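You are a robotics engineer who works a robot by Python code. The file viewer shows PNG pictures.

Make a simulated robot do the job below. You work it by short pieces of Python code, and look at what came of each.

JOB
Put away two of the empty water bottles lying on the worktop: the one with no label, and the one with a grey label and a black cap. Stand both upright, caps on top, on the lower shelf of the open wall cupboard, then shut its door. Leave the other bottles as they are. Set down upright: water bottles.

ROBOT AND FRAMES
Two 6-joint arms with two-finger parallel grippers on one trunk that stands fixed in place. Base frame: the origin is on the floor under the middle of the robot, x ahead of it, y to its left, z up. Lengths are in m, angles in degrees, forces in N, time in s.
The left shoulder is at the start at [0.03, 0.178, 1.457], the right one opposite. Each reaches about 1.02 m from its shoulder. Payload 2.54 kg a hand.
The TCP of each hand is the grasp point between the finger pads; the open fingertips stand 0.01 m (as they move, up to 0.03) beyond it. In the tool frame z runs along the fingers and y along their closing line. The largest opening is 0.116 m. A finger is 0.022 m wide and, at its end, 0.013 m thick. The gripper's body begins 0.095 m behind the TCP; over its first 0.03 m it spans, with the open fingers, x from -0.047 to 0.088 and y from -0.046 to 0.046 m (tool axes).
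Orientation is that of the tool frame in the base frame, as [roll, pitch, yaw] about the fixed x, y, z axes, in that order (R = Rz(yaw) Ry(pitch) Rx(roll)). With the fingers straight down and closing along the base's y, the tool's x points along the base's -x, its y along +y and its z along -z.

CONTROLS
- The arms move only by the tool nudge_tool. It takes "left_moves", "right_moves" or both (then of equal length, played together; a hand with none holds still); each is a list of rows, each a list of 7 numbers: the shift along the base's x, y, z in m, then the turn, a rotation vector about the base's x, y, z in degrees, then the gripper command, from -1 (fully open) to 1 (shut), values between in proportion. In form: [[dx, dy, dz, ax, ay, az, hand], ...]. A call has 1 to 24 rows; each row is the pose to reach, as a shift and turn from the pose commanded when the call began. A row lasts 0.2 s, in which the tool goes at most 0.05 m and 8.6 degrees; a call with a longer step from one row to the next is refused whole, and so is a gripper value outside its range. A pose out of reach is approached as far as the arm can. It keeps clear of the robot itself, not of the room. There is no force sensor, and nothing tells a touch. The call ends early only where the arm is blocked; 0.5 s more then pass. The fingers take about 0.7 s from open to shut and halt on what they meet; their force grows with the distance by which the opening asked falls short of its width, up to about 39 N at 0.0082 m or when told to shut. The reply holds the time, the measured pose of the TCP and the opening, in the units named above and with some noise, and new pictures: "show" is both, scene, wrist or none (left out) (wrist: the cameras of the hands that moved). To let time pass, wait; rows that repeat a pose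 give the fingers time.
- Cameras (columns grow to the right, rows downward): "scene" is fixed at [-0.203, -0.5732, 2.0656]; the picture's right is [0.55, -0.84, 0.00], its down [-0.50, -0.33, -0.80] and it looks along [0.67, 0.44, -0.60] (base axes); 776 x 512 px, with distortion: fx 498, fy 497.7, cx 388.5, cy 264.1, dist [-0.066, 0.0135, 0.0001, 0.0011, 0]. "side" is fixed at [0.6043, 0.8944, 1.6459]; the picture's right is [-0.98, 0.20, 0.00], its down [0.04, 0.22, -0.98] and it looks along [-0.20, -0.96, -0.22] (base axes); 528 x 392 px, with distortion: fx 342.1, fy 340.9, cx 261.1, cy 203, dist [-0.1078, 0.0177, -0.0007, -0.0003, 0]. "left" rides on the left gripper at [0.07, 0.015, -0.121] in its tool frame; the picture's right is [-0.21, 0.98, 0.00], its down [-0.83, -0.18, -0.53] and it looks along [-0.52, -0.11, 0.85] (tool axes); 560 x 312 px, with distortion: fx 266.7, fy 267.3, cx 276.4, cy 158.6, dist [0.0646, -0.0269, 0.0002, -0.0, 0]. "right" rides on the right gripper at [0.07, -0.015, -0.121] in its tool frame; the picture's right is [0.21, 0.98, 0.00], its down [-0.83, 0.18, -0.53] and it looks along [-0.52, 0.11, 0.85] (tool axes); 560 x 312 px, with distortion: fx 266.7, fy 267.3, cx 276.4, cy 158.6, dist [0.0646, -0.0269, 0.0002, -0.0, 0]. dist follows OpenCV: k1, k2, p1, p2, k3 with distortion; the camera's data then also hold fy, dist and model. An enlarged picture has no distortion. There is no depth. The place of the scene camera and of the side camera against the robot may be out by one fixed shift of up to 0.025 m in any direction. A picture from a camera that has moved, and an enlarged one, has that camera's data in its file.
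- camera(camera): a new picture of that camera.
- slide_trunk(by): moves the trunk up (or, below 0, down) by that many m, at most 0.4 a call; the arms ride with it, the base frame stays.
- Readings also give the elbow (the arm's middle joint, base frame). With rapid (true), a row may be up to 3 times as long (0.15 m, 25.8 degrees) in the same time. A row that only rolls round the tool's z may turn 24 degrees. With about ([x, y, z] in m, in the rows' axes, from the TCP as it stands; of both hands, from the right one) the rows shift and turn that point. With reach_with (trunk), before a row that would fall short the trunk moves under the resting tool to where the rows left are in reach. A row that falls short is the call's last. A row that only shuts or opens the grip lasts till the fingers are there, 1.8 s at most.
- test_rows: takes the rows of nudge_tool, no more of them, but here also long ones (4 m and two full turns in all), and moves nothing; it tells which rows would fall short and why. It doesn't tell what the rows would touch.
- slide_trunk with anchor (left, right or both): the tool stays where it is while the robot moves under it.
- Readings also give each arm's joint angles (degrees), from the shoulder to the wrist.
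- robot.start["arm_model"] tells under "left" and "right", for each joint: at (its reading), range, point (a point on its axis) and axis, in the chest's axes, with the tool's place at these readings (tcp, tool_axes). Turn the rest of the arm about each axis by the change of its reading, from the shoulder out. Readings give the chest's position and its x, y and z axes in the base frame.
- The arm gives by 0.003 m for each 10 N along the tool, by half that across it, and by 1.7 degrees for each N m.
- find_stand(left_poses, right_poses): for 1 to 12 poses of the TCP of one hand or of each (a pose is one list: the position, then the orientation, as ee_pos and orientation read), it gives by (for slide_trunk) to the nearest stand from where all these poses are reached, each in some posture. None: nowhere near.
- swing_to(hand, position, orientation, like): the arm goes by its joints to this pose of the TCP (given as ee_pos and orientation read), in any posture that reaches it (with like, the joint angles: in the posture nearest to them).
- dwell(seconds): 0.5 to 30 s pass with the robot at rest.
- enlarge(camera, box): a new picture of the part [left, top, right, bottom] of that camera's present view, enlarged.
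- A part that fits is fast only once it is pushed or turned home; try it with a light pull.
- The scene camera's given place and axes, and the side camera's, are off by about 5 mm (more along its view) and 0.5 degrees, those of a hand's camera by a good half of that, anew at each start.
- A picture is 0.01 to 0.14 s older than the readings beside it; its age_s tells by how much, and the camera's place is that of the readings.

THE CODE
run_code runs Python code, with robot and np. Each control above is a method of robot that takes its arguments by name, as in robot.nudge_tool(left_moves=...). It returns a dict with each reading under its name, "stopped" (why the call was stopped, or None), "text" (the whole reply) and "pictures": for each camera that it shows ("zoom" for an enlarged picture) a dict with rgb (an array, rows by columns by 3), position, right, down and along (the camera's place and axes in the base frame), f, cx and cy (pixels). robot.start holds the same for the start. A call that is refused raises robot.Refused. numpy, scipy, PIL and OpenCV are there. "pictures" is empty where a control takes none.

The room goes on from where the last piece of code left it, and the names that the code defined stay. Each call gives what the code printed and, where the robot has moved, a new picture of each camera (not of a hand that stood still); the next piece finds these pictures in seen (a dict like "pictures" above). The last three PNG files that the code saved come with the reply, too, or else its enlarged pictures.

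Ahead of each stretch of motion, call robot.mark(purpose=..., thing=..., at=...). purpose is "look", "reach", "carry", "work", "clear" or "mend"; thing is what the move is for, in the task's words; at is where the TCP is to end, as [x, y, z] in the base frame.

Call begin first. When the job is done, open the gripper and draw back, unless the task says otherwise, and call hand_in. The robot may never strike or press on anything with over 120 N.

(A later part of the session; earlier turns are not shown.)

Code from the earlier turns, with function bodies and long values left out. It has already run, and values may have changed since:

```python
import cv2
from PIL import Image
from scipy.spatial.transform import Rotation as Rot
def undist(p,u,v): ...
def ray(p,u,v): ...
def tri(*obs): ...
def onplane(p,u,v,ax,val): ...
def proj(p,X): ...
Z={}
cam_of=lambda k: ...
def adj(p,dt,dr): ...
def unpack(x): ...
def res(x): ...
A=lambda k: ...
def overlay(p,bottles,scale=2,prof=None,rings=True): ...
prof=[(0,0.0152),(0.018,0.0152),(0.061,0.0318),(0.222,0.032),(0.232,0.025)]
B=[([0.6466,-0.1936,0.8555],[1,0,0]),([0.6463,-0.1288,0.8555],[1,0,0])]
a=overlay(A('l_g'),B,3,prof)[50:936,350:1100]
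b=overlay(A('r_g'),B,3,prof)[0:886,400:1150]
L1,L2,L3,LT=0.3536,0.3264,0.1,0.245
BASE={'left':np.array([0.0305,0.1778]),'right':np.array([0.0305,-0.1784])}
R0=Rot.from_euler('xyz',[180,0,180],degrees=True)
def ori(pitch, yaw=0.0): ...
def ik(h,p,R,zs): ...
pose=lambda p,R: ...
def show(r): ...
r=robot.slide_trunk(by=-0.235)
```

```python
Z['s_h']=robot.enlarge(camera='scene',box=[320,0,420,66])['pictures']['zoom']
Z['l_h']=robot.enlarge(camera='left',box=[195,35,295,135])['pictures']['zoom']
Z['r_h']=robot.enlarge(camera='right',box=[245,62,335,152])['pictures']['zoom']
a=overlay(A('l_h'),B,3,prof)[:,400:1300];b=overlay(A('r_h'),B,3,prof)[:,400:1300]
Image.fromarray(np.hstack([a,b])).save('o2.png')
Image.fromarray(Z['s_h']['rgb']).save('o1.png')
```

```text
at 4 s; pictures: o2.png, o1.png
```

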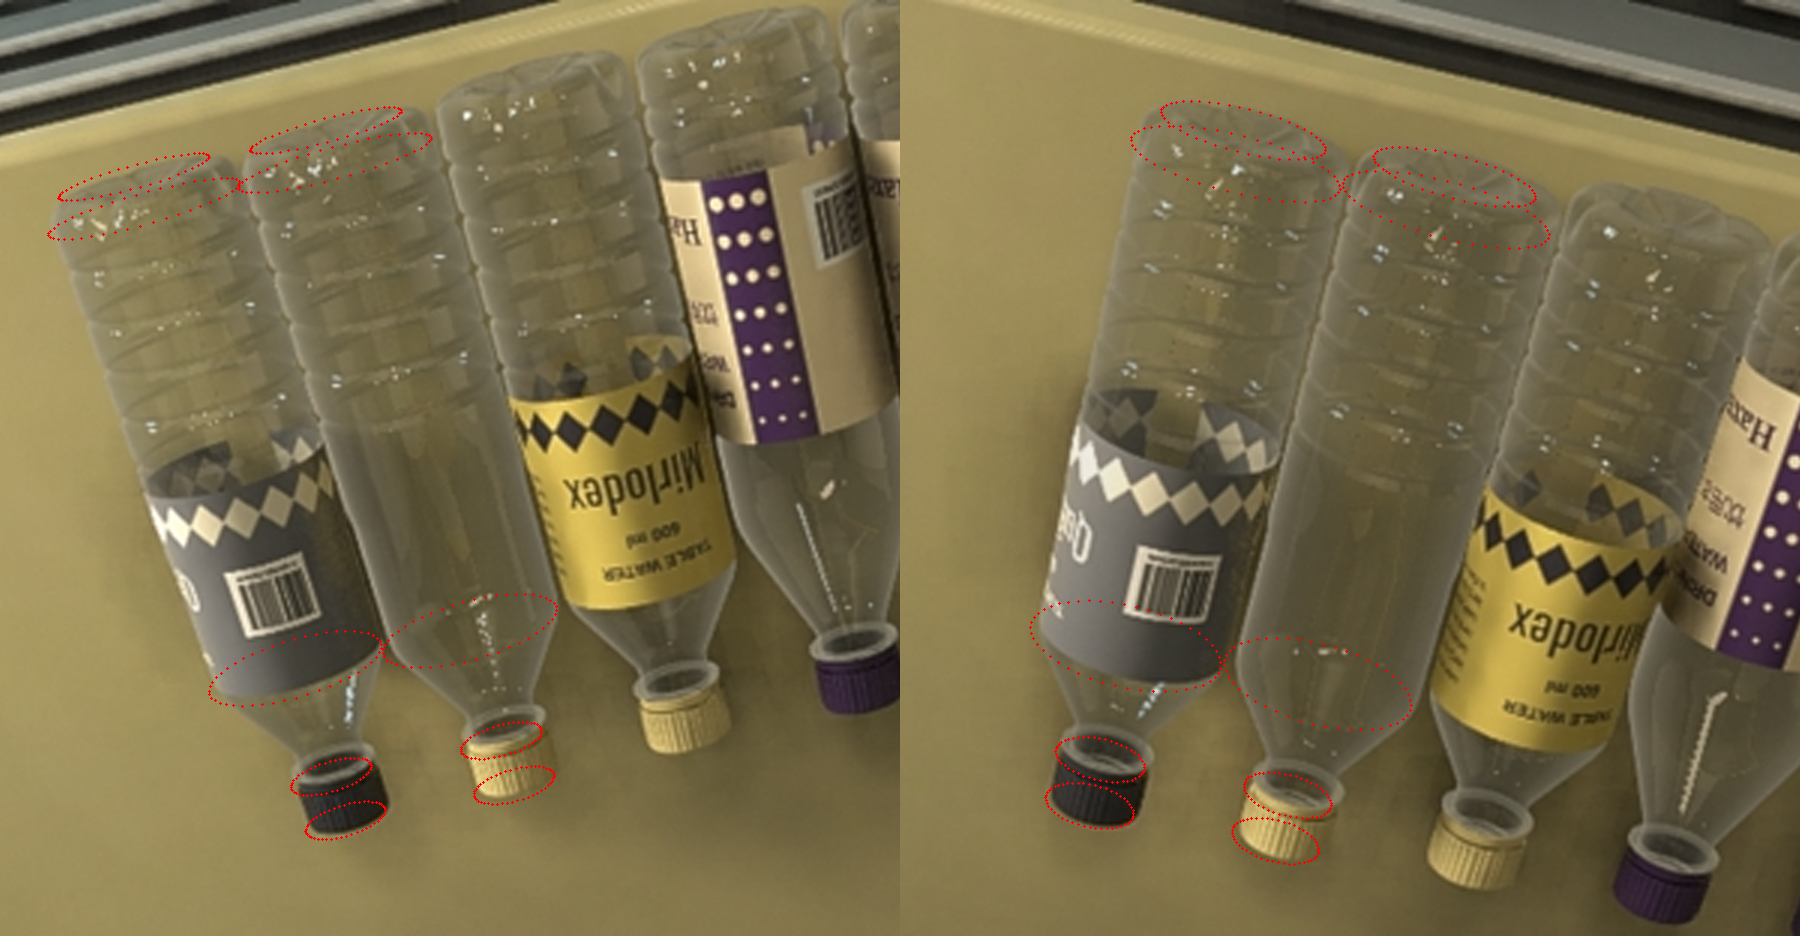

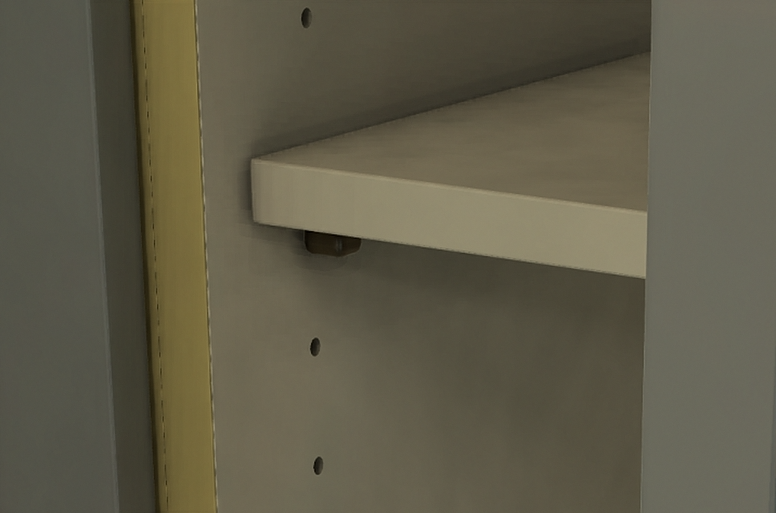

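```python
print('upper shelf front top/bottom',onplane(A('s_h'),252,159,1,0.081),onplane(A('s_h'),254,222,1,0.081))
from scipy.interpolate import PchipInterpolator, CubicSpline
last=r
def cur(h,r=None):
    r=r or last
    return np.array(r[h+'_ee_pos']),Rot.from_euler('xyz',r[h+'_orientation'],degrees=True)
gcmd=lambda w:float(np.clip(1-2*w/0.116,-1,1))
def ease(n,a=0.25,b=0.3):
    t=np.linspace(0,1,401);v=np.minimum(1,np.minimum((t+1e-3)/a,(1-t+1e-3)/b));s=np.concatenate([[0],np.cumsum((v[1:]+v[:-1])/2)]);s/=s[-1]
    return np.interp(np.arange(1,n+1)/n,t,s)
def path(h,wps,n,a=0.25,b=0.3,start=None):
    # wps: list of (pos,Rot); smooth path from present pose, n rows
    p0,Rs=start or cur(h)
    P=np.array([p0]+[w[0] for w in wps],float)
    V=np.array([np.zeros(3)]+[(w[1]*Rs.inv()).as_rotvec(degrees=True) for w in wps])
    X=np.hstack([P,V]);cost=lambda X:np.maximum(np.linalg.norm(np.diff(X[:,:3],axis=0),axis=1)/0.05,np.linalg.norm(np.diff(X[:,3:],axis=0),axis=1)/8.6)
    u=np.concatenate([[0],np.cumsum(cost(X)+1e-6)]);f=PchipInterpolator(u,X,axis=0)
    uu=np.linspace(0,u[-1],500);XX=f(uu);s=np.concatenate([[0],np.cumsum(cost(XX)+1e-9)])
    Y=f(np.interp(ease(n,a,b)*s[-1],s,uu))
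    return [(y[:3],Rot.from_rotvec(y[3:],degrees=True)*Rs) for y in Y]
def rows(h,poses,g):
    p0,Rs=cur(h);g=np.broadcast_to(g,(len(poses),))
    return [[*map(float,p-p0),*map(float,(R*Rs.inv()).as_rotvec(degrees=True)),float(gi)] for (p,R),gi in zip(poses,g)]
def steps(rw):
    a=np.vstack([np.zeros(7),rw]);R=Rot.from_rotvec(a[:,3:6],degrees=True)
    return round(np.linalg.norm(np.diff(a[:,:3],axis=0),axis=1).max(),4),round(np.degrees((R[1:]*R[:-1].inv()).magnitude()).max(),2)
def report(h,poses,zs=1.222):
    for p,R in poses:
        k=ik(h,p,R,zs);print(h[0],p.round(3),'w',k['w'].round(3),'e',k['e'].round(2),k['q'])
Rg=ori(20);zg=Rg.as_matrix()[:,2]
capR=np.array([0.639,-0.1932,0.8555]);capL=np.array([0.6387,-0.1285,0.8555])
preR=capR-0.076*zg
pr=path('right',[([0.47,-0.205,1.24],ori(13)),(preR-0.06*zg,Rg),(preR,Rg)],20)
pl=path('left',[([0.58,0.01,1.03],Rg)],20)
g=np.interp(np.arange(20),[0,4,14],[-1,-1,gcmd(0.05)])
RR=rows('right',pr,g);LL=rows('left',pl,g)
print(steps(RR),steps(LL));report('right',pr[::3]);report('left',pl[::3])
t=robot.test_rows(left_moves=LL,right_moves=RR);print(t['text'])
if t['text'].startswith('every row is in reach') and max(steps(RR)[0],steps(LL)[0])<=0.05:
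    robot.mark(purpose='reach',thing='water bottle with grey label and black cap',at=[0.634,-0.193,0.871])
    last=robot.nudge_tool(left_moves=LL,right_moves=RR);show(last)
```

```text
upper shelf front top/bottom [0.6911 0.081  1.8732] [0.6909 0.081  1.8575]
(np.float64(0.0507), np.float64(1.75)) (np.float64(0.0417), np.float64(1.38))
r [ 0.274 -0.244  1.571] w [ 0.273 -0.244  1.816] e [-0.03 -0.16  1.57] [-15.1 -10.2  41.    0.1  89.9]
r [ 0.315 -0.234  1.508] w [ 0.302 -0.234  1.752] e [-0.06 -0.16  1.56] [-11.6 -14.6  54.8   0.7  87.1]
r [ 0.391 -0.218  1.382] w [ 0.357 -0.218  1.625] e [-0.06 -0.17  1.56] [ -6.9 -15.   79.1   1.   82. ]
r [ 0.465 -0.206  1.25 ] w [ 0.411 -0.206  1.489] e [-0.   -0.18  1.57] [ -4.1  -5.5 105.1   0.9  77.4]
r [ 0.534 -0.197  1.115] w [ 0.46  -0.197  1.348] e [ 0.12 -0.18  1.56] [ -2.5  14.1 131.6   0.8  72.6]
r [ 0.589 -0.193  0.991] w [ 0.506 -0.193  1.221] e [ 0.24 -0.19  1.5 ] [ -1.8  37.  150.2   0.6  70. ]
r [ 0.612 -0.193  0.931] w [ 0.528 -0.193  1.161] e [ 0.29 -0.19  1.46] [ -1.7  48.  155.6   0.6  70. ]
l [0.364 0.018 1.591] w [0.364 0.018 1.836] e [0.11 0.14 1.56] [-25.7  14.7  33.5   0.2  89.9]
l [0.387 0.017 1.532] w [0.377 0.017 1.777] e [0.05 0.17 1.57] [-24.9   4.3  51.6   1.   88. ]
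l [0.43  0.016 1.42 ] w [0.404 0.015 1.663] e [0.02 0.18 1.58] [-23.5  -1.2  74.4   2.6  84.3]
l [0.475 0.014 1.303] w [0.431 0.014 1.544] e [0.04 0.17 1.58] [-22.3   1.3  95.5   4.   80.5]
l [0.52  0.012 1.186] w [0.459 0.012 1.424] e [0.09 0.15 1.57] [-21.2  10.9 116.5   5.3  76.5]
l [0.56  0.011 1.082] w [0.484 0.011 1.315] e [0.17 0.13 1.54] [-20.2  24.9 134.2   6.5  73. ]
l [0.579 0.01  1.033] w [0.495 0.01  1.264] e [0.21 0.11 1.52] [-19.8  32.7 141.6   7.   71.3]
every row is in reach
at 4 s; pictures: scene, side
```

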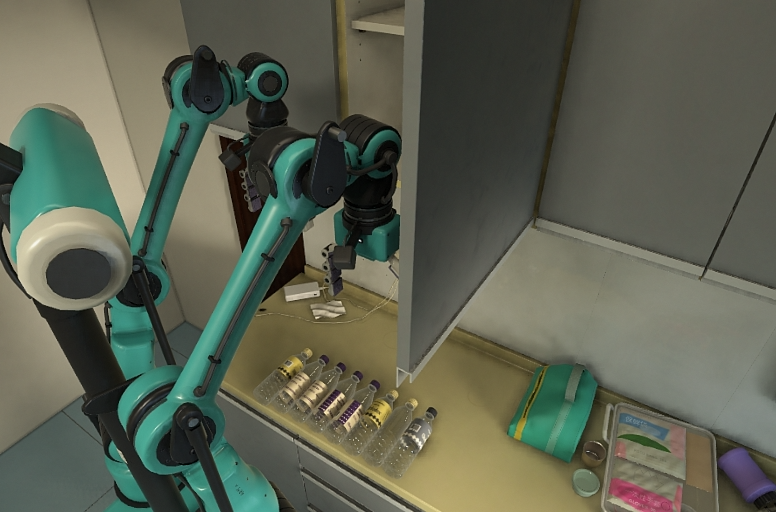

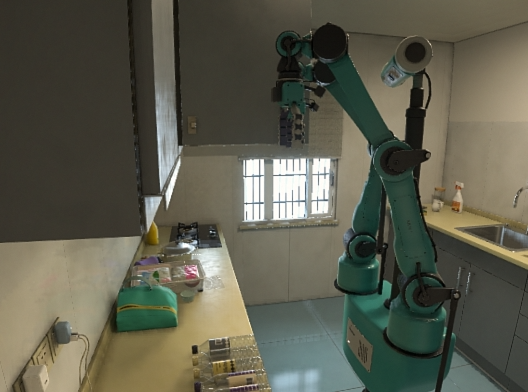

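```python
def go(L=None,R=None,**kw):
    global last
    a={}
    if L is not None:a['left_moves']=L
    if R is not None:a['right_moves']=R
    for v in a.values():
        s_=steps(v);print('steps',s_);assert s_[0]<=0.05 and s_[1]<=8.6
    t=robot.test_rows(**a);print(t['text']);assert t['text'].startswith('every row is in reach')
    last=robot.nudge_tool(**a,**kw);show(last)
n=21
pr=path('right',[([0.47,-0.205,1.24],ori(13)),(preR-0.06*zg,Rg),(preR,Rg)],n)
pl=path('left',[([0.58,0.01,1.03],Rg)],n)
g=np.interp(np.arange(n),[0,4,14],[-1,-1,gcmd(0.05)])
robot.mark(purpose='reach',thing='water bottle with grey label and black cap',at=[0.634,-0.193,0.871])
go(rows('left',pl,g),rows('right',pr,g))
```

```text
steps (np.float64(0.0397), np.float64(1.31))
steps (np.float64(0.0483), np.float64(1.68))
every row is in reach
{'stopped': None, 'clock': 9.0, 'left_ee_pos': [0.5791, 0.0107, 1.0316], 'left_orientation': [179.9, 20.0, 179.8], 'left_grip_width': 0.0506, 'left_joint angles': [-19.9, 32.5, 0.0, 141.9, -7.2, 71.1, 20.9], 'left_elbow': [0.2131, 0.1139, 1.5193], 'right_ee_pos': [0.6134, -0.1897, 0.9242], 'right_orientation': [-179.9, 19.7, 179.8], 'right_grip_width': 0.0496, 'right_joint angles': [1.2, 48.6, 0.0, 156.3, 0.3, 70.1, -1.0], 'right_elbow': [0.2937, -0.1857, 1.4547], "left joints allow a turn about the tool's z of": [190.0, -150.0], "right joints allow a turn about the tool's z of": [170.0, -170.0], 'trunk travel left (down, up)': [-0.27, 0.27], 'chest position': [0.0034, -0.0004, 1.2218]}
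at 9 s; pictures: scene, right, left, side
```

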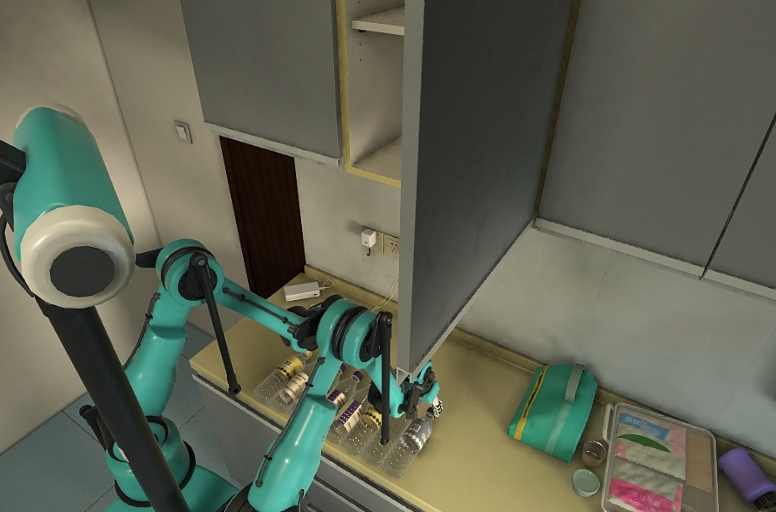

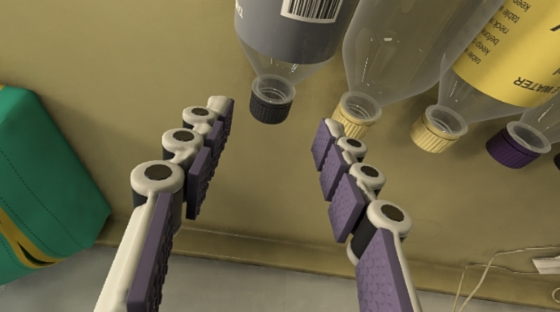

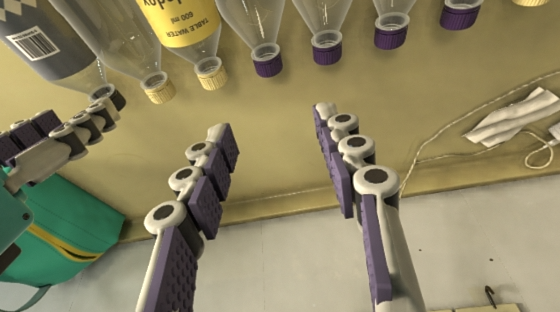

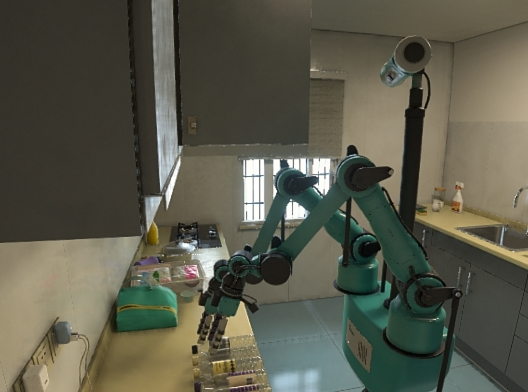

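```python
Z['r_i']=robot.enlarge(camera='right',box=[170,30,400,200])['pictures']['zoom']
Z['l_i']=robot.enlarge(camera='left',box=[20,20,260,170])['pictures']['zoom']
Z['side_i']=robot.enlarge(camera='side',box=[175,300,255,370])['pictures']['zoom']
def axes_on(im,p,h,scale,zs=(0,0.01,0.02,0.03),w=None):
    P,R=cur(h);M=R.as_matrix();w=last[h+'_grip_width'] if w is None else w
    for sy in(-1,1):
        for z in zs:
            for x in(-0.011,0.011):
                u,v=proj(p,P+M@[x,sy*w/2,z])[0]
                cv2.circle(im,(int((u+.5)*scale),int((v+.5)*scale)),3,(0,255,0) if z else (0,255,255),-1)
    return im
Image.fromarray(axes_on(overlay(A('r_i'),B,3,prof),A('r_i'),'right',3)).save('o1.png')
Image.fromarray(axes_on(overlay(A('l_i'),B,3,prof),A('l_i'),'right',3)).save('o2.png')
Image.fromarray(axes_on(overlay(A('side_i'),B,2,prof),A('side_i'),'right',2)).save('o3.png')
```

```text
at 9 s; pictures: o1.png, o2.png, o3.png
```

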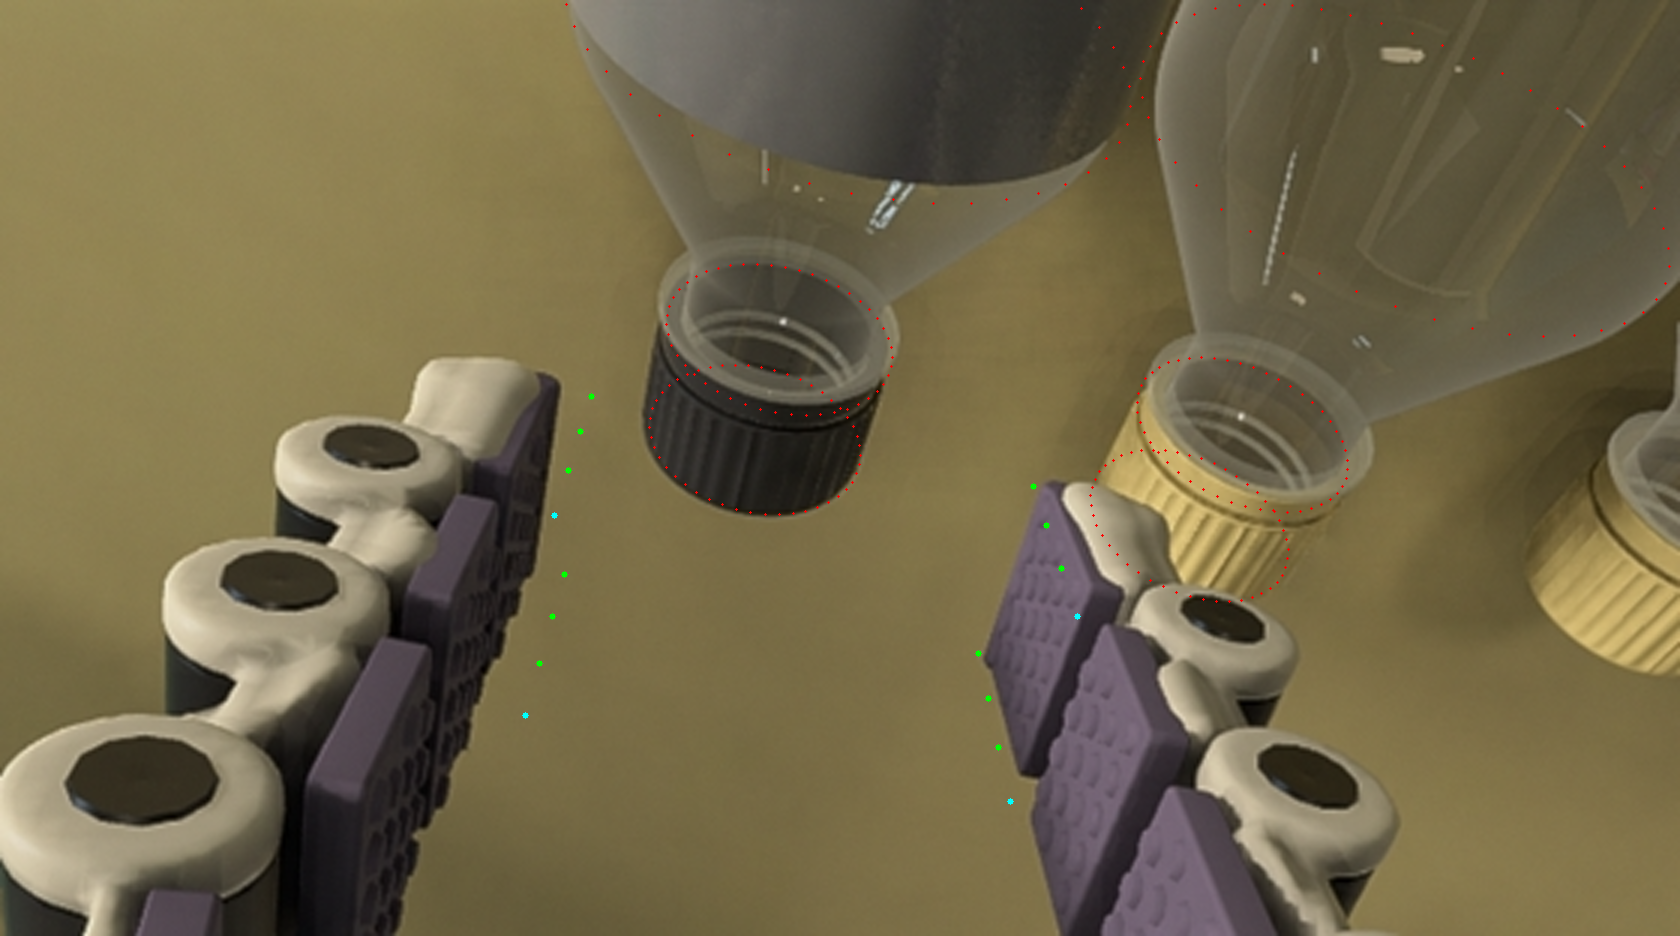

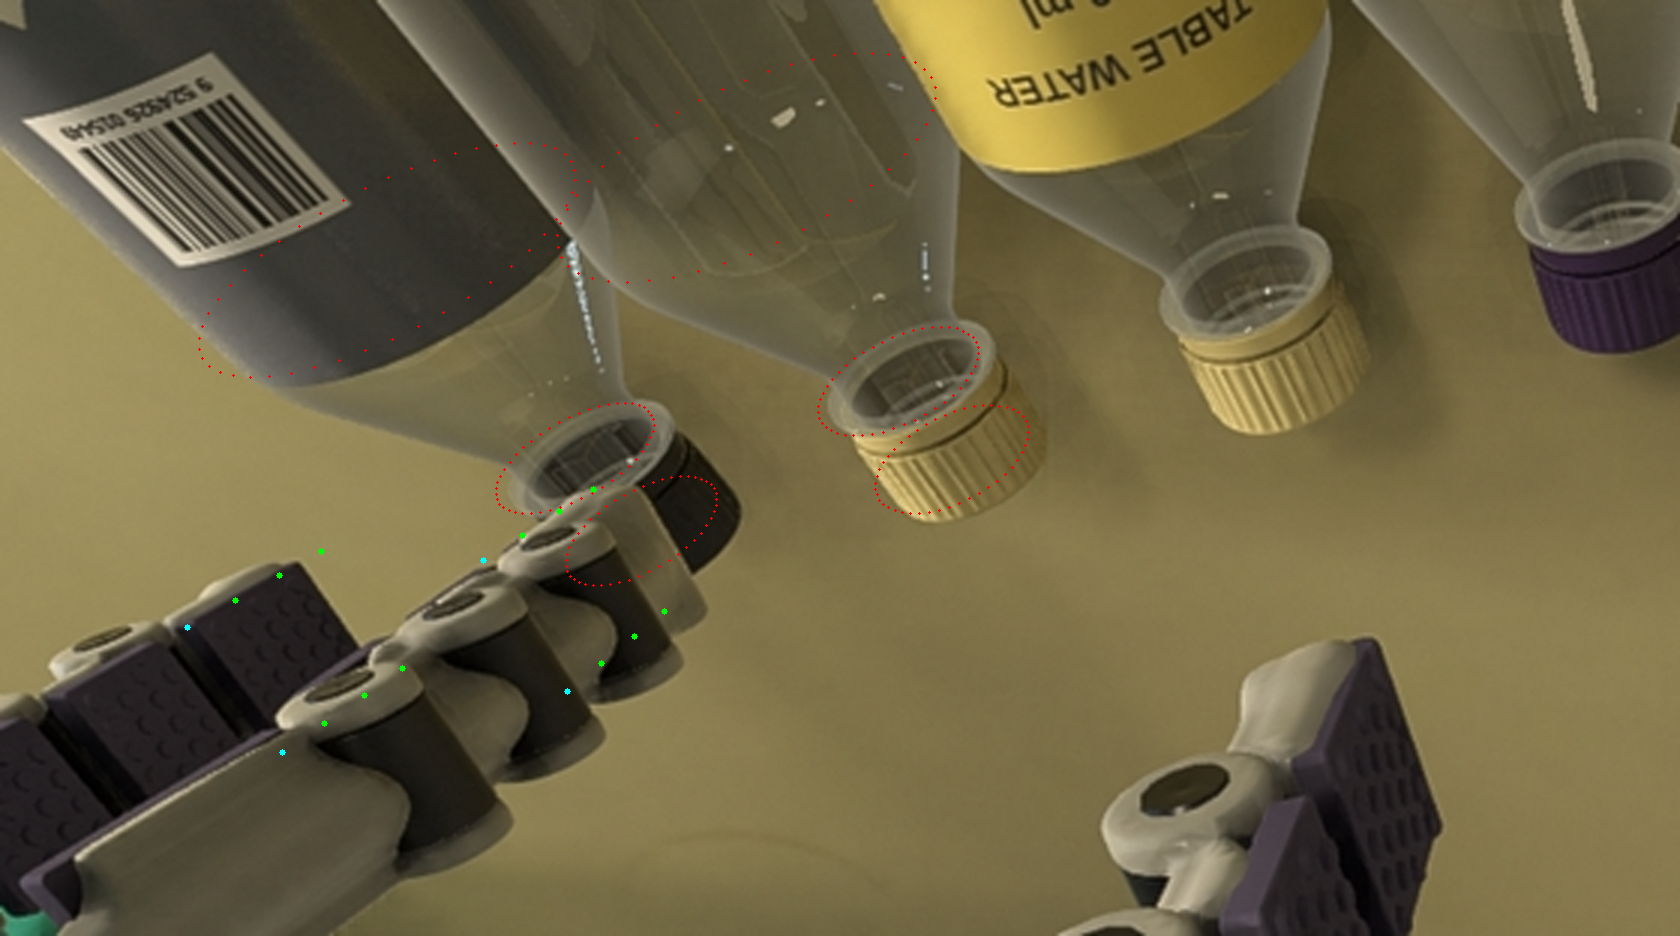

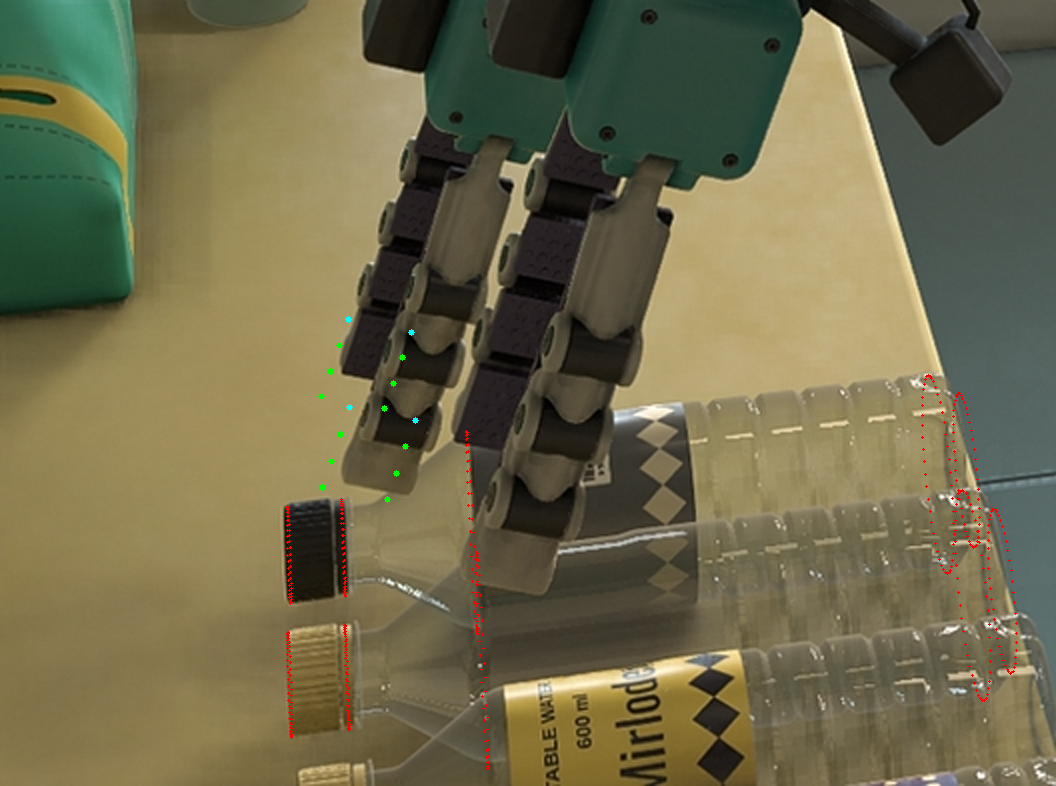

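```python
s3=lambda u,v:((u+.5)/3-.5,(v+.5)/3-.5)
print('grey flange',tri((A('r_i'),*s3(779,320)),(A('l_i'),*s3(591,457))), tri((Z['r_i'],*s3(779,320)),(Z['l_i'],*s3(591,457))))
print('none flange',tri((A('r_i'),*s3(1260,415)),(A('l_i'),*s3(912,377))), tri((Z['r_i'],*s3(1260,415)),(Z['l_i'],*s3(912,377))))
P_,R_=cur('right');M=R_.as_matrix()
def intool(X,h='right'):
    P_,R_=cur(h);return (R_.inv().apply(np.array(X)-P_)).round(4)
print('far finger tip corner +x',intool(tri((A('r_i'),*s3(558,378)),(A('l_i'),*s3(298,563)))[0]))
for u,v in((558,378),(1043,483)):
    o,d=ray(Z['r_i'],*s3(u,v));o=intool(o);d=R_.inv().apply(d)
    for x in(0.010,0.011,0.012):print(x,(o+d*(x-o[0])/d[0]).round(4))
o,d=ray(Z['r_i'],*s3(985,658));o=intool(o);d=R_.inv().apply(d);print((o+d*(-0.011-o[0])/d[0]).round(4))
o,d=ray(Z['r_i'],*s3(1098,590));o=intool(o);d=R_.inv().apply(d);print('pad start',(o+d*(0.011-o[0])/d[0]).round(4))
print(intool(Z['r_i']['position']),intool(Z['l_i']['position'],'left'))
```

```text
grey flange (array([ 0.6309, -0.194 ,  0.8509]), [0.0011, 0.0011]) (array([ 0.6323, -0.1945,  0.8489]), [0.0002, 0.0002])
none flange (array([ 0.628 , -0.1267,  0.8537]), [0.0013, 0.0013]) (array([ 0.6289, -0.1265,  0.8524]), [0.0006, 0.0006])
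far finger tip corner +x [ 0.0112 -0.0288  0.0294]
0.01 [ 0.01   -0.0296  0.0337]
0.011 [ 0.011  -0.0294  0.0311]
0.012 [ 0.012  -0.0292  0.0285]
0.01 [0.01   0.0259 0.0321]
0.011 [0.011  0.0252 0.0296]
0.012 [0.012  0.0246 0.027 ]
[-0.011   0.0247  0.0274]
pad start [0.011  0.0272 0.0049]
[ 0.0711 -0.0164 -0.1239] [ 0.0703  0.0163 -0.1206]
at 9 s; pictures: none, as the robot has not moved
```

```python
gR=np.array([0.6415,-0.1926,0.854])-0.017*zg
robot.mark(purpose='reach',thing='water bottle with grey label and black cap',at=gR.round(3).tolist())
go(R=rows('right',path('right',[(gR,Rg)],4,0.3,0.5),gcmd(0.05)))
p,_=cur('right');print('err',(p-gR).round(4))
if np.abs(p-gR).max()<0.005:
    d=gR-p if np.abs(p-gR).max()>0.0015 else np.zeros(3)
    go(R=[[*map(float,d),0,0,0,gcmd(0.04)],[*map(float,d),0,0,0,gcmd(0.023)],[*map(float,d),0,0,0,gcmd(0.023)]])
Z['r_j']=robot.enlarge(camera='right',box=[170,30,400,200])['pictures']['zoom']
Z['side_j']=robot.enlarge(camera='side',box=[175,310,275,385])['pictures']['zoom']
```

```text
steps (np.float64(0.024), np.float64(0.16))
every row is in reach
{'stopped': None, 'clock': 10.2, 'left_ee_pos': [0.5792, 0.0107, 1.0317], 'left_orientation': [179.8, 20.0, 179.8], 'left_grip_width': 0.0506, 'left_joint angles': [-19.9, 32.4, 0.0, 141.9, -7.2, 71.1, 20.9], 'left_elbow': [0.2054, 0.1119, 1.523], 'right_ee_pos': [0.6344, -0.193, 0.8712], 'right_orientation': [-179.9, 20.4, -179.7], 'right_grip_width': 0.0496, 'right_joint angles': [1.6, 58.1, 0.0, 159.2, 0.5, 69.4, -1.9], 'right_elbow': [0.3316, -0.1877, 1.4107], "right joints allow a turn about the tool's z of": [170.0, -170.0], 'trunk travel left (down, up)': [-0.27, 0.27], 'chest position': [0.0037, -0.0005, 1.2218]}
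err [-0.0013 -0.0004  0.0012]
steps (np.float64(0.0), np.float64(0.0))
every row is in reach
{'stopped': None, 'clock': 11.4, 'left_ee_pos': [0.5791, 0.0108, 1.0317], 'left_orientation': [179.9, 20.0, 179.8], 'left_grip_width': 0.0506, 'left_joint angles': [-19.9, 32.5, 0.0, 141.9, -7.2, 71.1, 20.9], 'left_elbow': [0.209, 0.1138, 1.5231], 'right_ee_pos': [0.6348, -0.193, 0.8716], 'right_orientation': [180.0, 20.1, -179.9], 'right_grip_width': 0.03, 'right_joint angles': [1.7, 58.1, 0.0, 158.9, 0.6, 69.7, -2.0], 'right_elbow': [0.3316, -0.1877, 1.4107], "right joints allow a turn about the tool's z of": [170.0, -170.0], 'trunk travel left (down, up)': [-0.27, 0.27], 'chest position': [0.0035, -0.0004, 1.2218]}
at 11 s; pictures: scene, right, side, 038_zoom.png, 039_zoom.png
```

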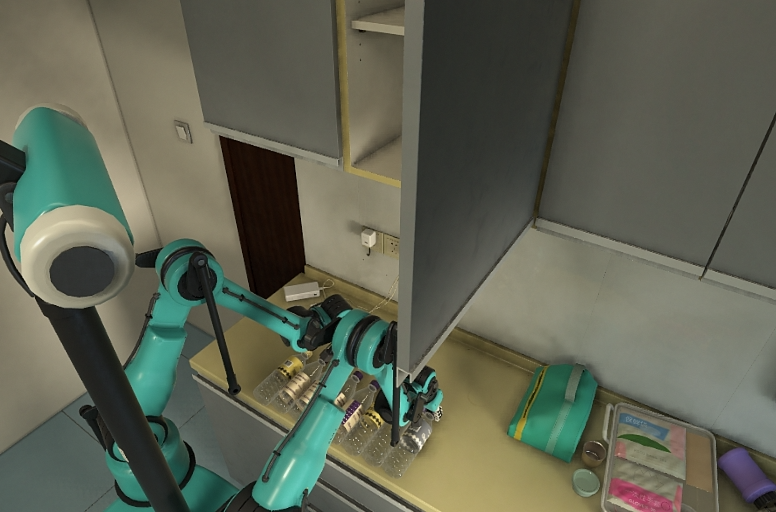

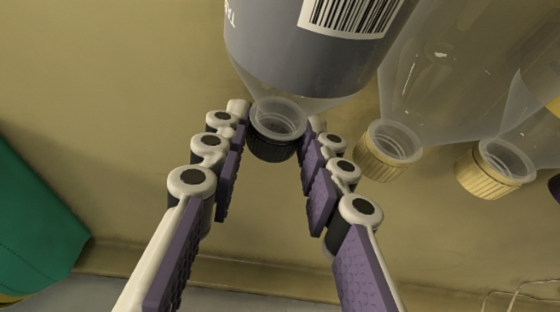

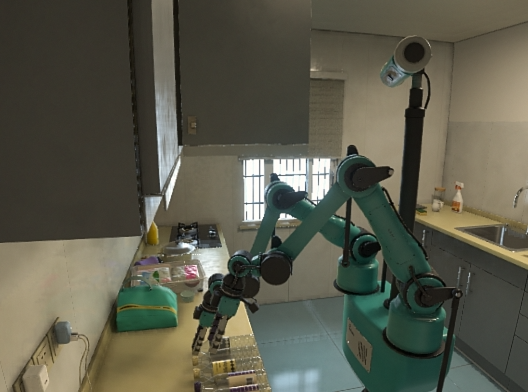

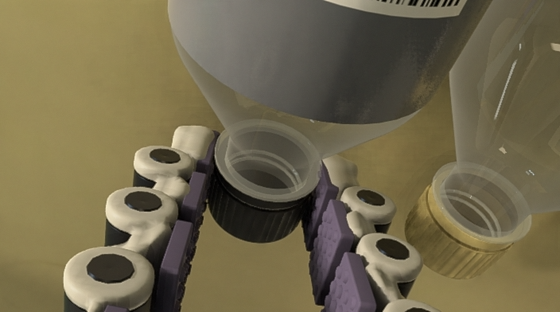

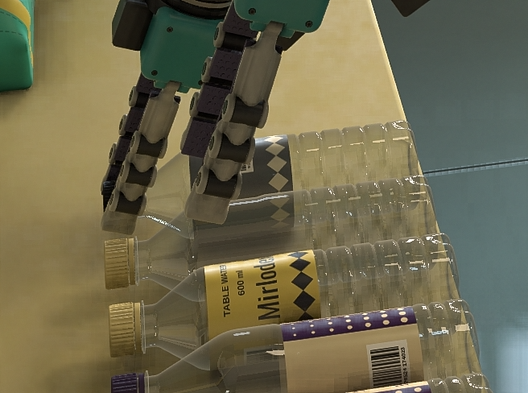

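```python
graspR=cur('right')
GH=gcmd(0.023)
def inplane(h,p):
    d=np.array(p[:2])-BASE[h];return float(np.degrees(np.arctan2(d[1],d[0])))
w1=graspR[0]+[0,-0.007,0.04];w2=[0.628,-0.207,1.04];w3=[0.615,-0.21,1.22]
pr=path('right',[(w1,ori(21)),(w2,ori(38,-2)),(w3,ori(62,inplane('right',w3)))],12,0.35,0.25)
report('right',pr)
robot.mark(purpose='carry',thing='water bottle with grey label and black cap',at=[0.735,-0.216,1.775])
go(R=rows('right',pr,GH))
Z['r_k']=robot.enlarge(camera='right',box=[170,30,400,200])['pictures']['zoom']
Z['side_k']=robot.enlarge(camera='side',box=[160,205,310,330])['pictures']['zoom']
```

```text
r [ 0.635 -0.194  0.877] w [ 0.551 -0.194  1.107] e [ 0.33 -0.19  1.41] [ -1.7  57.9 158.3   0.7  69.9]
r [ 0.635 -0.197  0.891] w [ 0.55  -0.197  1.121] e [ 0.32 -0.19  1.42] [ -2.1  55.7 157.    0.8  69.6]
r [ 0.635 -0.2    0.916] w [ 0.546 -0.2    1.144] e [ 0.31 -0.19  1.44] [ -2.4  51.9 155.    0.9  68.8]
r [ 0.634 -0.203  0.95 ] w [ 0.533 -0.202  1.174] e [ 0.29 -0.19  1.47] [ -2.7  46.5 153.3   1.   65.7]
r [ 0.631 -0.205  0.992] w [ 0.507 -0.202  1.203] e [ 0.26 -0.19  1.49] [ -2.9  40.  152.7   0.9  59.5]
r [ 0.628 -0.207  1.033] w [ 0.481 -0.202  1.229] e [ 0.23 -0.19  1.52] [ -3.   33.7 151.7   0.8  53. ]
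r [ 0.626 -0.208  1.075] w [ 0.46  -0.201  1.255] e [ 0.19 -0.19  1.54] [ -3.1  27.5 149.3   0.7  47.4]
r [ 0.623 -0.209  1.116] w [ 0.441 -0.201  1.28 ] e [ 0.16 -0.19  1.55] [ -3.1  21.5 146.3   0.6  41.9]
r [ 0.62  -0.21   1.157] w [ 0.423 -0.2    1.303] e [ 0.13 -0.18  1.56] [ -3.1  15.7 142.7   0.4  36.4]
r [ 0.617 -0.21   1.192] w [ 0.409 -0.199  1.321] e [ 0.1  -0.18  1.57] [ -3.1  11.  139.5   0.2  31.7]
r [ 0.616 -0.21   1.213] w [ 0.402 -0.198  1.332] e [ 0.08 -0.18  1.57] [ -3.1   8.3 137.4   0.   28.9]
r [ 0.615 -0.21   1.22 ] w [ 0.399 -0.198  1.335] e [ 0.08 -0.18  1.57] [ -3.1   7.4 136.7   0.   28. ]
steps (np.float64(0.0415), np.float64(6.59))
every row is in reach
{'stopped': None, 'clock': 14.3, 'left_ee_pos': [0.5793, 0.0107, 1.0316], 'left_orientation': [179.8, 19.9, 179.9], 'left_grip_width': 0.0506, 'left_joint angles': [-19.8, 32.6, 0.0, 141.9, -7.1, 71.2, 20.9], 'left_elbow': [0.2115, 0.1145, 1.5203], 'right_ee_pos': [0.616, -0.2119, 1.2186], 'right_orientation': [-180.0, 62.2, 177.0], 'right_grip_width': 0.03, 'right_joint angles': [3.5, 7.0, 0.0, 136.9, 1.0, 27.6, -1.2], 'right_elbow': [0.0731, -0.1806, 1.5761], "right joints allow a turn about the tool's z of": [170.0, -170.0], 'trunk travel left (down, up)': [-0.27, 0.27], 'chest position': [0.0034, -0.0013, 1.2215]}
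at 14 s; pictures: scene, right, side, 043_zoom.png, 044_zoom.png
```

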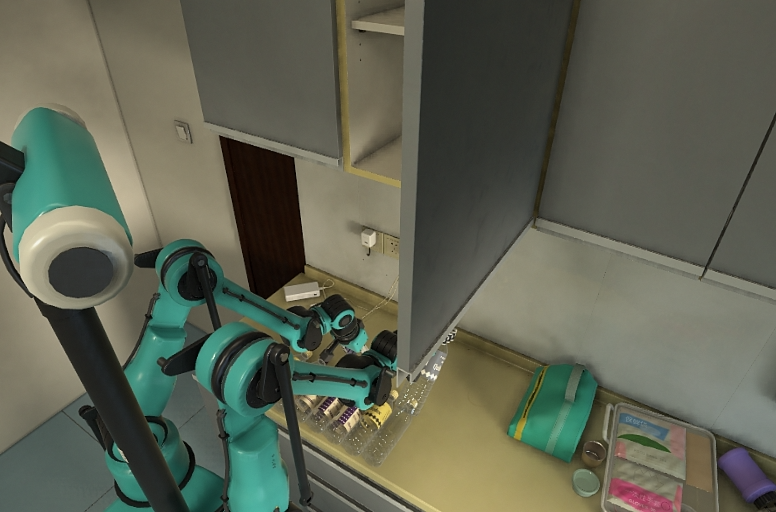

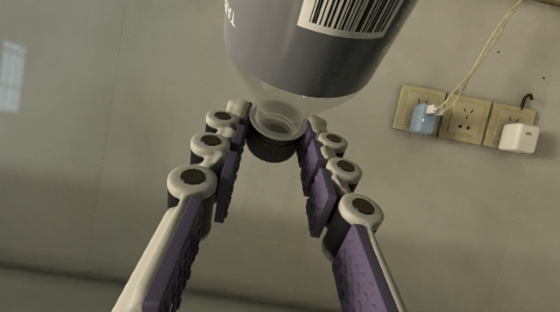

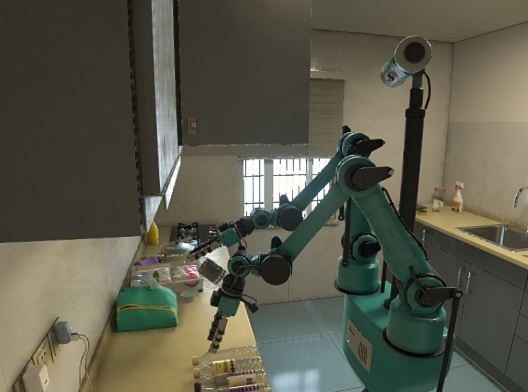

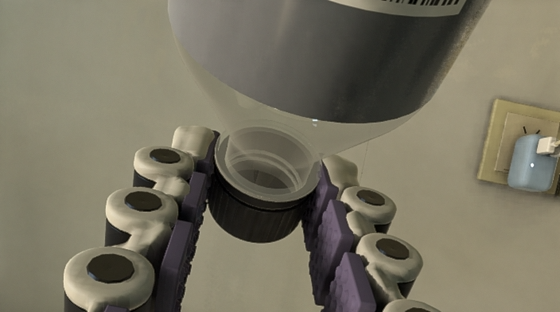

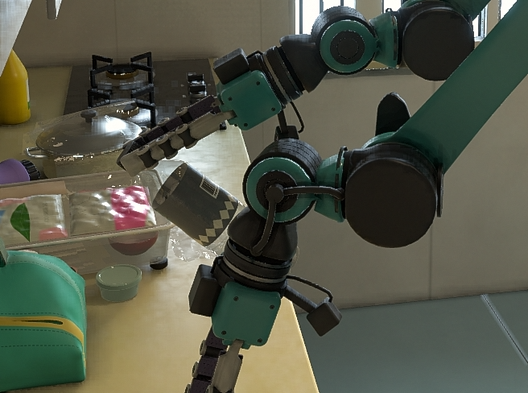

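```python
n=17
fR=np.array([0.59,-0.211,1.803]);yR=inplane('right',fR)
pr=path('right',[([0.598,-0.2113,1.47],ori(92,yR)),([0.59,-0.211,1.68],ori(109.5,yR)),(fR,ori(109.5,yR))],n,0.2,0.25)
gL=np.array([0.6410,-0.1280,0.854])-0.017*zg
preL=gL-0.06*zg
pl=[cur('left')]*9+path('left',[(preL-0.035*zg+[0,0.02,0],Rg),(preL,Rg)],8,0.3,0.4)
report('right',pr);report('left',pl[9:])
robot.mark(purpose='carry',thing='water bottle with grey label and black cap',at=[0.735,-0.219,1.775])
go(L=rows('left',pl,gcmd(0.05)),R=rows('right',pr,GH))
Z['l_l']=robot.enlarge(camera='left',box=[165,30,395,200])['pictures']['zoom']
Z['side_l']=robot.enlarge(camera='side',box=[120,50,280,180])['pictures']['zoom']
B2=[([0.6470,-0.1283,0.8545],[1,0,0])]
Image.fromarray(axes_on(overlay(A('l_l'),B2,3,prof),A('l_l'),'left',3)).save('o1.png')
Image.fromarray(Z['side_l']['rgb']).resize((1056,786),Image.BICUBIC).save('o2.png')
```

```text
r [ 0.615 -0.212  1.225] w [ 0.397 -0.2    1.336] e [ 0.07 -0.18  1.57] [ -3.4   7.  136.5   0.8  26.9]
r [ 0.614 -0.212  1.245] w [ 0.391 -0.2    1.345] e [ 0.06 -0.18  1.57] [ -3.4   4.6 134.6   0.8  24.2]
r [ 0.611 -0.212  1.278] w [ 0.381 -0.199  1.361] e [ 0.04 -0.18  1.58] [ -3.4   0.8 131.1   0.8  19.9]
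r [ 0.607 -0.212  1.321] w [ 0.371 -0.198  1.382] e [ 0.01 -0.18  1.57] [ -3.4  -3.7 126.2   0.6  14.5]
r [ 0.604 -0.212  1.365] w [ 0.363 -0.198  1.404] e [-0.02 -0.18  1.57] [ -3.3  -7.6 121.    0.4   9.2]
r [ 0.601 -0.211  1.409] w [ 0.357 -0.197  1.427] e [-0.04 -0.17  1.57] [-3.300e+00 -1.080e+01  1.158e+02  1.000e-01  4.200e+00]
r [ 0.599 -0.211  1.454] w [ 0.354 -0.197  1.452] e [-0.05 -0.17  1.57] [ -3.3 -13.3 110.5   4.3  -0.4]
r [ 0.597 -0.211  1.498] w [ 0.353 -0.197  1.477] e [-0.06 -0.17  1.56] [ -3.3 -15.  105.4   0.3  -4.9]
r [ 0.594 -0.211  1.542] w [ 0.353 -0.197  1.5  ] e [-0.07 -0.17  1.56] [-3.300e+00 -1.600e+01  1.009e+02  1.000e-01 -9.800e+00]
r [ 0.592 -0.211  1.586] w [ 0.355 -0.197  1.525] e [-0.07 -0.17  1.56] [ -3.3 -16.3  96.4   0.  -14.4]
r [ 0.591 -0.211  1.631] w [ 0.358 -0.197  1.555] e [-0.07 -0.17  1.56] [ -3.3 -16.1  91.1   0.  -17.9]
r [ 0.59  -0.211  1.675] w [ 0.359 -0.198  1.593] e [-0.06 -0.17  1.56] [ -3.3 -15.7  84.6   0.  -19.5]
r [ 0.59  -0.211  1.719] w [ 0.359 -0.198  1.637] e [-0.06 -0.17  1.56] [ -3.3 -14.5  77.1  -0.  -19.5]
r [ 0.59  -0.211  1.756] w [ 0.359 -0.198  1.674] e [-0.05 -0.17  1.57] [ -3.3 -12.9  70.9  -0.  -19.5]
r [ 0.59  -0.211  1.782] w [ 0.359 -0.198  1.7  ] e [-0.04 -0.17  1.57] [ -3.3 -11.3  66.3  -0.  -19.5]
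r [ 0.59  -0.211  1.798] w [ 0.359 -0.198  1.716] e [-0.03 -0.17  1.57] [ -3.3 -10.2  63.5  -0.  -19.5]
r [ 0.59  -0.211  1.803] w [ 0.359 -0.198  1.721] e [-0.03 -0.17  1.57] [ -3.3  -9.8  62.5  -0.  -19.5]
l [0.58  0.004 1.03 ] w [0.496 0.003 1.26 ] e [0.21 0.11 1.52] [-20.6  33.6 141.8   7.4  71.5]
l [ 0.582 -0.017  1.023] w [ 0.498 -0.018  1.253] e [0.22 0.1  1.51] [-22.7  35.5 141.9   8.1  71.7]
l [ 0.586 -0.048  1.008] w [ 0.503 -0.048  1.238] e [0.23 0.08 1.5 ] [-25.6  39.1 142.2   9.   72.1]
l [ 0.593 -0.077  0.989] w [ 0.509 -0.077  1.219] e [0.25 0.06 1.48] [-28.   43.5 142.6   9.7  72.4]
l [ 0.6   -0.102  0.966] w [ 0.517 -0.102  1.196] e [0.26 0.05 1.46] [-29.9  48.4 143.   10.3  72.8]
l [ 0.608 -0.118  0.945] w [ 0.524 -0.118  1.175] e [0.27 0.03 1.44] [-31.   52.5 143.4  10.6  72.9]
l [ 0.613 -0.126  0.931] w [ 0.529 -0.126  1.161] e [0.28 0.03 1.42] [-31.3  55.1 143.6  10.7  73. ]
l [ 0.615 -0.128  0.926] w [ 0.531 -0.128  1.157] e [0.28 0.02 1.42] [-31.4  56.  143.7  10.7  73. ]
steps (np.float64(0.0352), np.float64(0.07))
steps (np.float64(0.0443), np.float64(5.45))
right hand would fall short: row 7 (row 7: the arm can't take that pose from this posture; short by 0.007 m and 1.0 degrees; another posture of the arm reaches the last pose; with reach_with the robot looks for a place from which the rows are in reach)
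Traceback (most recent call last):
  File "code17", line 10, in <module>
    go(L=rows('left',pl,gcmd(0.05)),R=rows('right',pr,GH))
    ~~^^^^^^^^^^^^^^^^^^^^^^^^^^^^^^^^^^^^^^^^^^^^^^^^^^^^
  File "code12", line 9, in go
    t=robot.test_rows(**a);print(t['text']);assert t['text'].startswith('every row is in reach')
                                                   ~~~~~~~~~~~~~~~~~~~~^^^^^^^^^^^^^^^^^^^^^^^^^
AssertionError
at 14 s; pictures: scene, side
```

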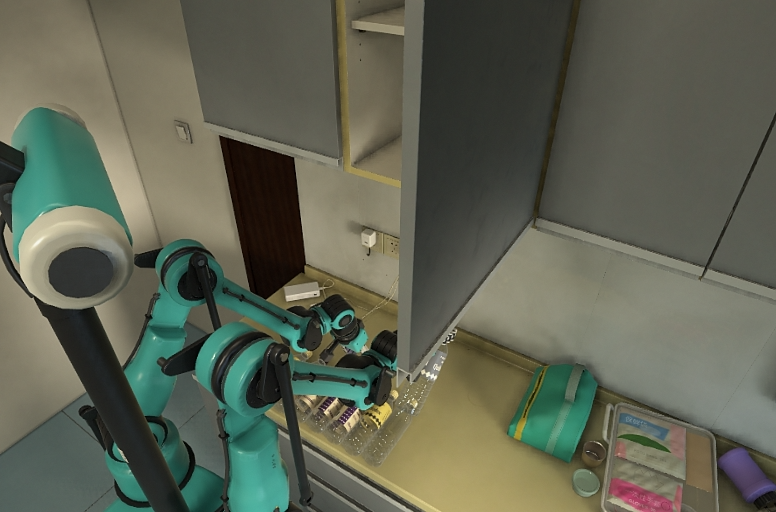

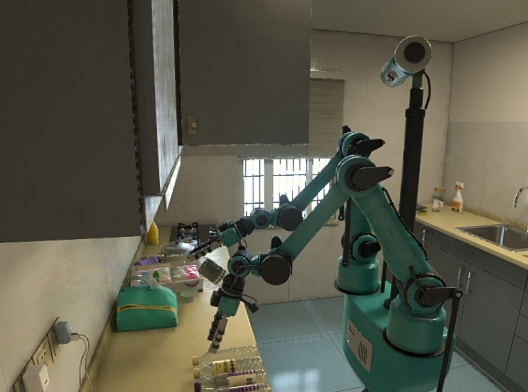

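```python
def carryR(dy,pm,n=17):
    return path('right',[([0.598,-0.2113,1.47],ori(pm,yR+dy)),([0.59,-0.211,1.68],ori(109.5,yR+dy)),(fR,ori(109.5,yR+dy))],n,0.2,0.25)
for pm in(89.5,92,94.5):
    out=[]
    for dy in(-2,-1,-0.6,-0.4,-0.2,0,0.2,0.4,0.6,1,2):
        t=robot.test_rows(right_moves=rows('right',carryR(dy,pm),GH))['text']
        out.append((dy,'ok' if t.startswith('every row is in reach') else t[29:36]))
    print(pm,[ik('right',*q,1.222)['q'][4] for q in carryR(0,pm)[4:9]],out)
```

```text
89.5 [np.float64(11.4), np.float64(6.8), np.float64(2.2), np.float64(-2.6), np.float64(-8.1)] [(-2, 'row 12,'), (-1, 'row 11,'), (-0.6, 'row 8, '), (-0.4, 'row 8, '), (-0.2, 'ok'), (0, 'ok'), (0.2, 'ok'), (0.4, 'ok'), (0.6, 'ok'), (1, 'row 8, '), (2, 'row 11,')]
92 [np.float64(9.2), np.float64(4.2), np.float64(-0.4), np.float64(-4.9), np.float64(-9.8)] [(-2, 'row 12,'), (-1, 'row 10,'), (-0.6, 'row 7, '), (-0.4, 'row 7, '), (-0.2, 'row 8 ('), (0, 'row 7 ('), (0.2, 'ok'), (0.4, 'ok'), (0.6, 'ok'), (1, 'row 7, '), (2, 'row 11,')]
94.5 [np.float64(6.9), np.float64(1.6), np.float64(-3.0), np.float64(-7.1), np.float64(-11.4)] [(-2, 'row 12,'), (-1, 'row 10,'), (-0.6, 'row 7, '), (-0.4, 'row 7, '), (-0.2, 'row 7, '), (0, 'row 7 ('), (0.2, 'ok'), (0.4, 'ok'), (0.6, 'ok'), (1, 'row 7, '), (2, 'row 11,')]
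at 14 s; pictures: scene, side
```

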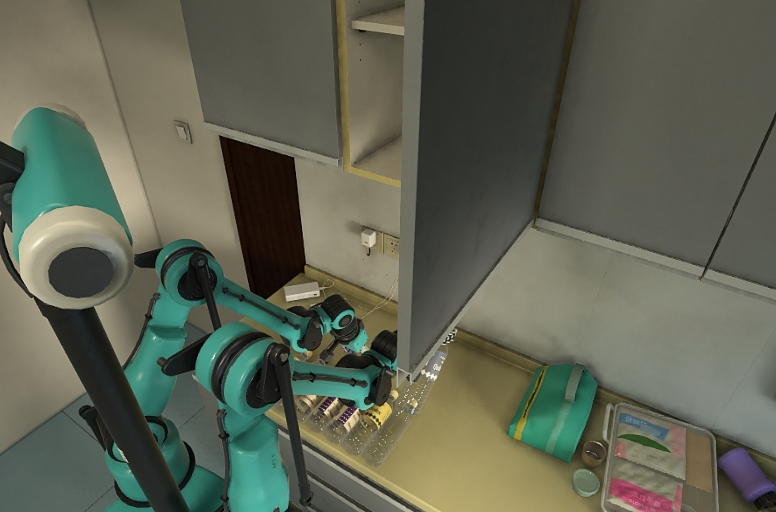

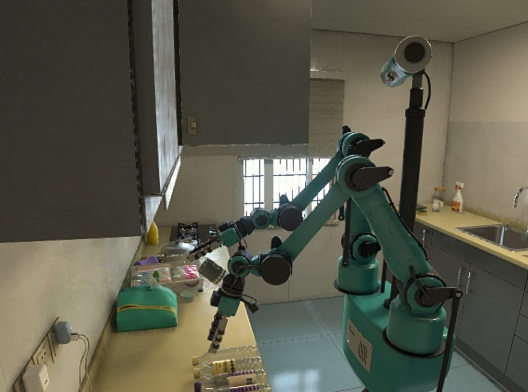

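```python
pr=carryR(0.3,89.5)
robot.mark(purpose='carry',thing='water bottle with grey label and black cap',at=[0.735,-0.219,1.775])
go(L=rows('left',pl,gcmd(0.05)),R=rows('right',pr,GH))
Z['l_l']=robot.enlarge(camera='left',box=[165,30,395,200])['pictures']['zoom']
Z['side_l']=robot.enlarge(camera='side',box=[120,50,280,180])['pictures']['zoom']
B2=[([0.6470,-0.1283,0.8545],[1,0,0])]
Image.fromarray(axes_on(overlay(A('l_l'),B2,3,prof),A('l_l'),'left',3)).save('o1.png')
Image.fromarray(Z['side_l']['rgb']).resize((1056,786),Image.BICUBIC).save('o2.png')
```

```text
steps (np.float64(0.0352), np.float64(0.07))
steps (np.float64(0.0443), np.float64(5.52))
every row is in reach
{'stopped': None, 'clock': 19.1, 'left_ee_pos': [0.6162, -0.1284, 0.9269], 'left_orientation': [-179.7, 20.2, -179.9], 'left_grip_width': 0.0506, 'left_joint angles': [-31.4, 55.4, 0.0, 143.8, -10.6, 72.6, 33.1], 'left_elbow': [0.2789, 0.027, 1.4221], 'right_ee_pos': [0.5884, -0.2091, 1.8034], 'right_orientation': [0.1, 70.5, -2.9], 'right_grip_width': 0.03, 'right_joint angles': [3.2, -10.3, 0.0, 61.8, -0.8, -19.7, 0.8], 'right_elbow': [-0.0318, -0.1758, 1.5717], "left joints allow a turn about the tool's z of": [200.0, -140.0], "right joints allow a turn about the tool's z of": [170.0, -170.0], 'trunk travel left (down, up)': [-0.27, 0.27], 'chest position': [0.0037, -0.0015, 1.2218]}
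at 19 s; pictures: scene, right, left, side, o1.png, o2.png
```

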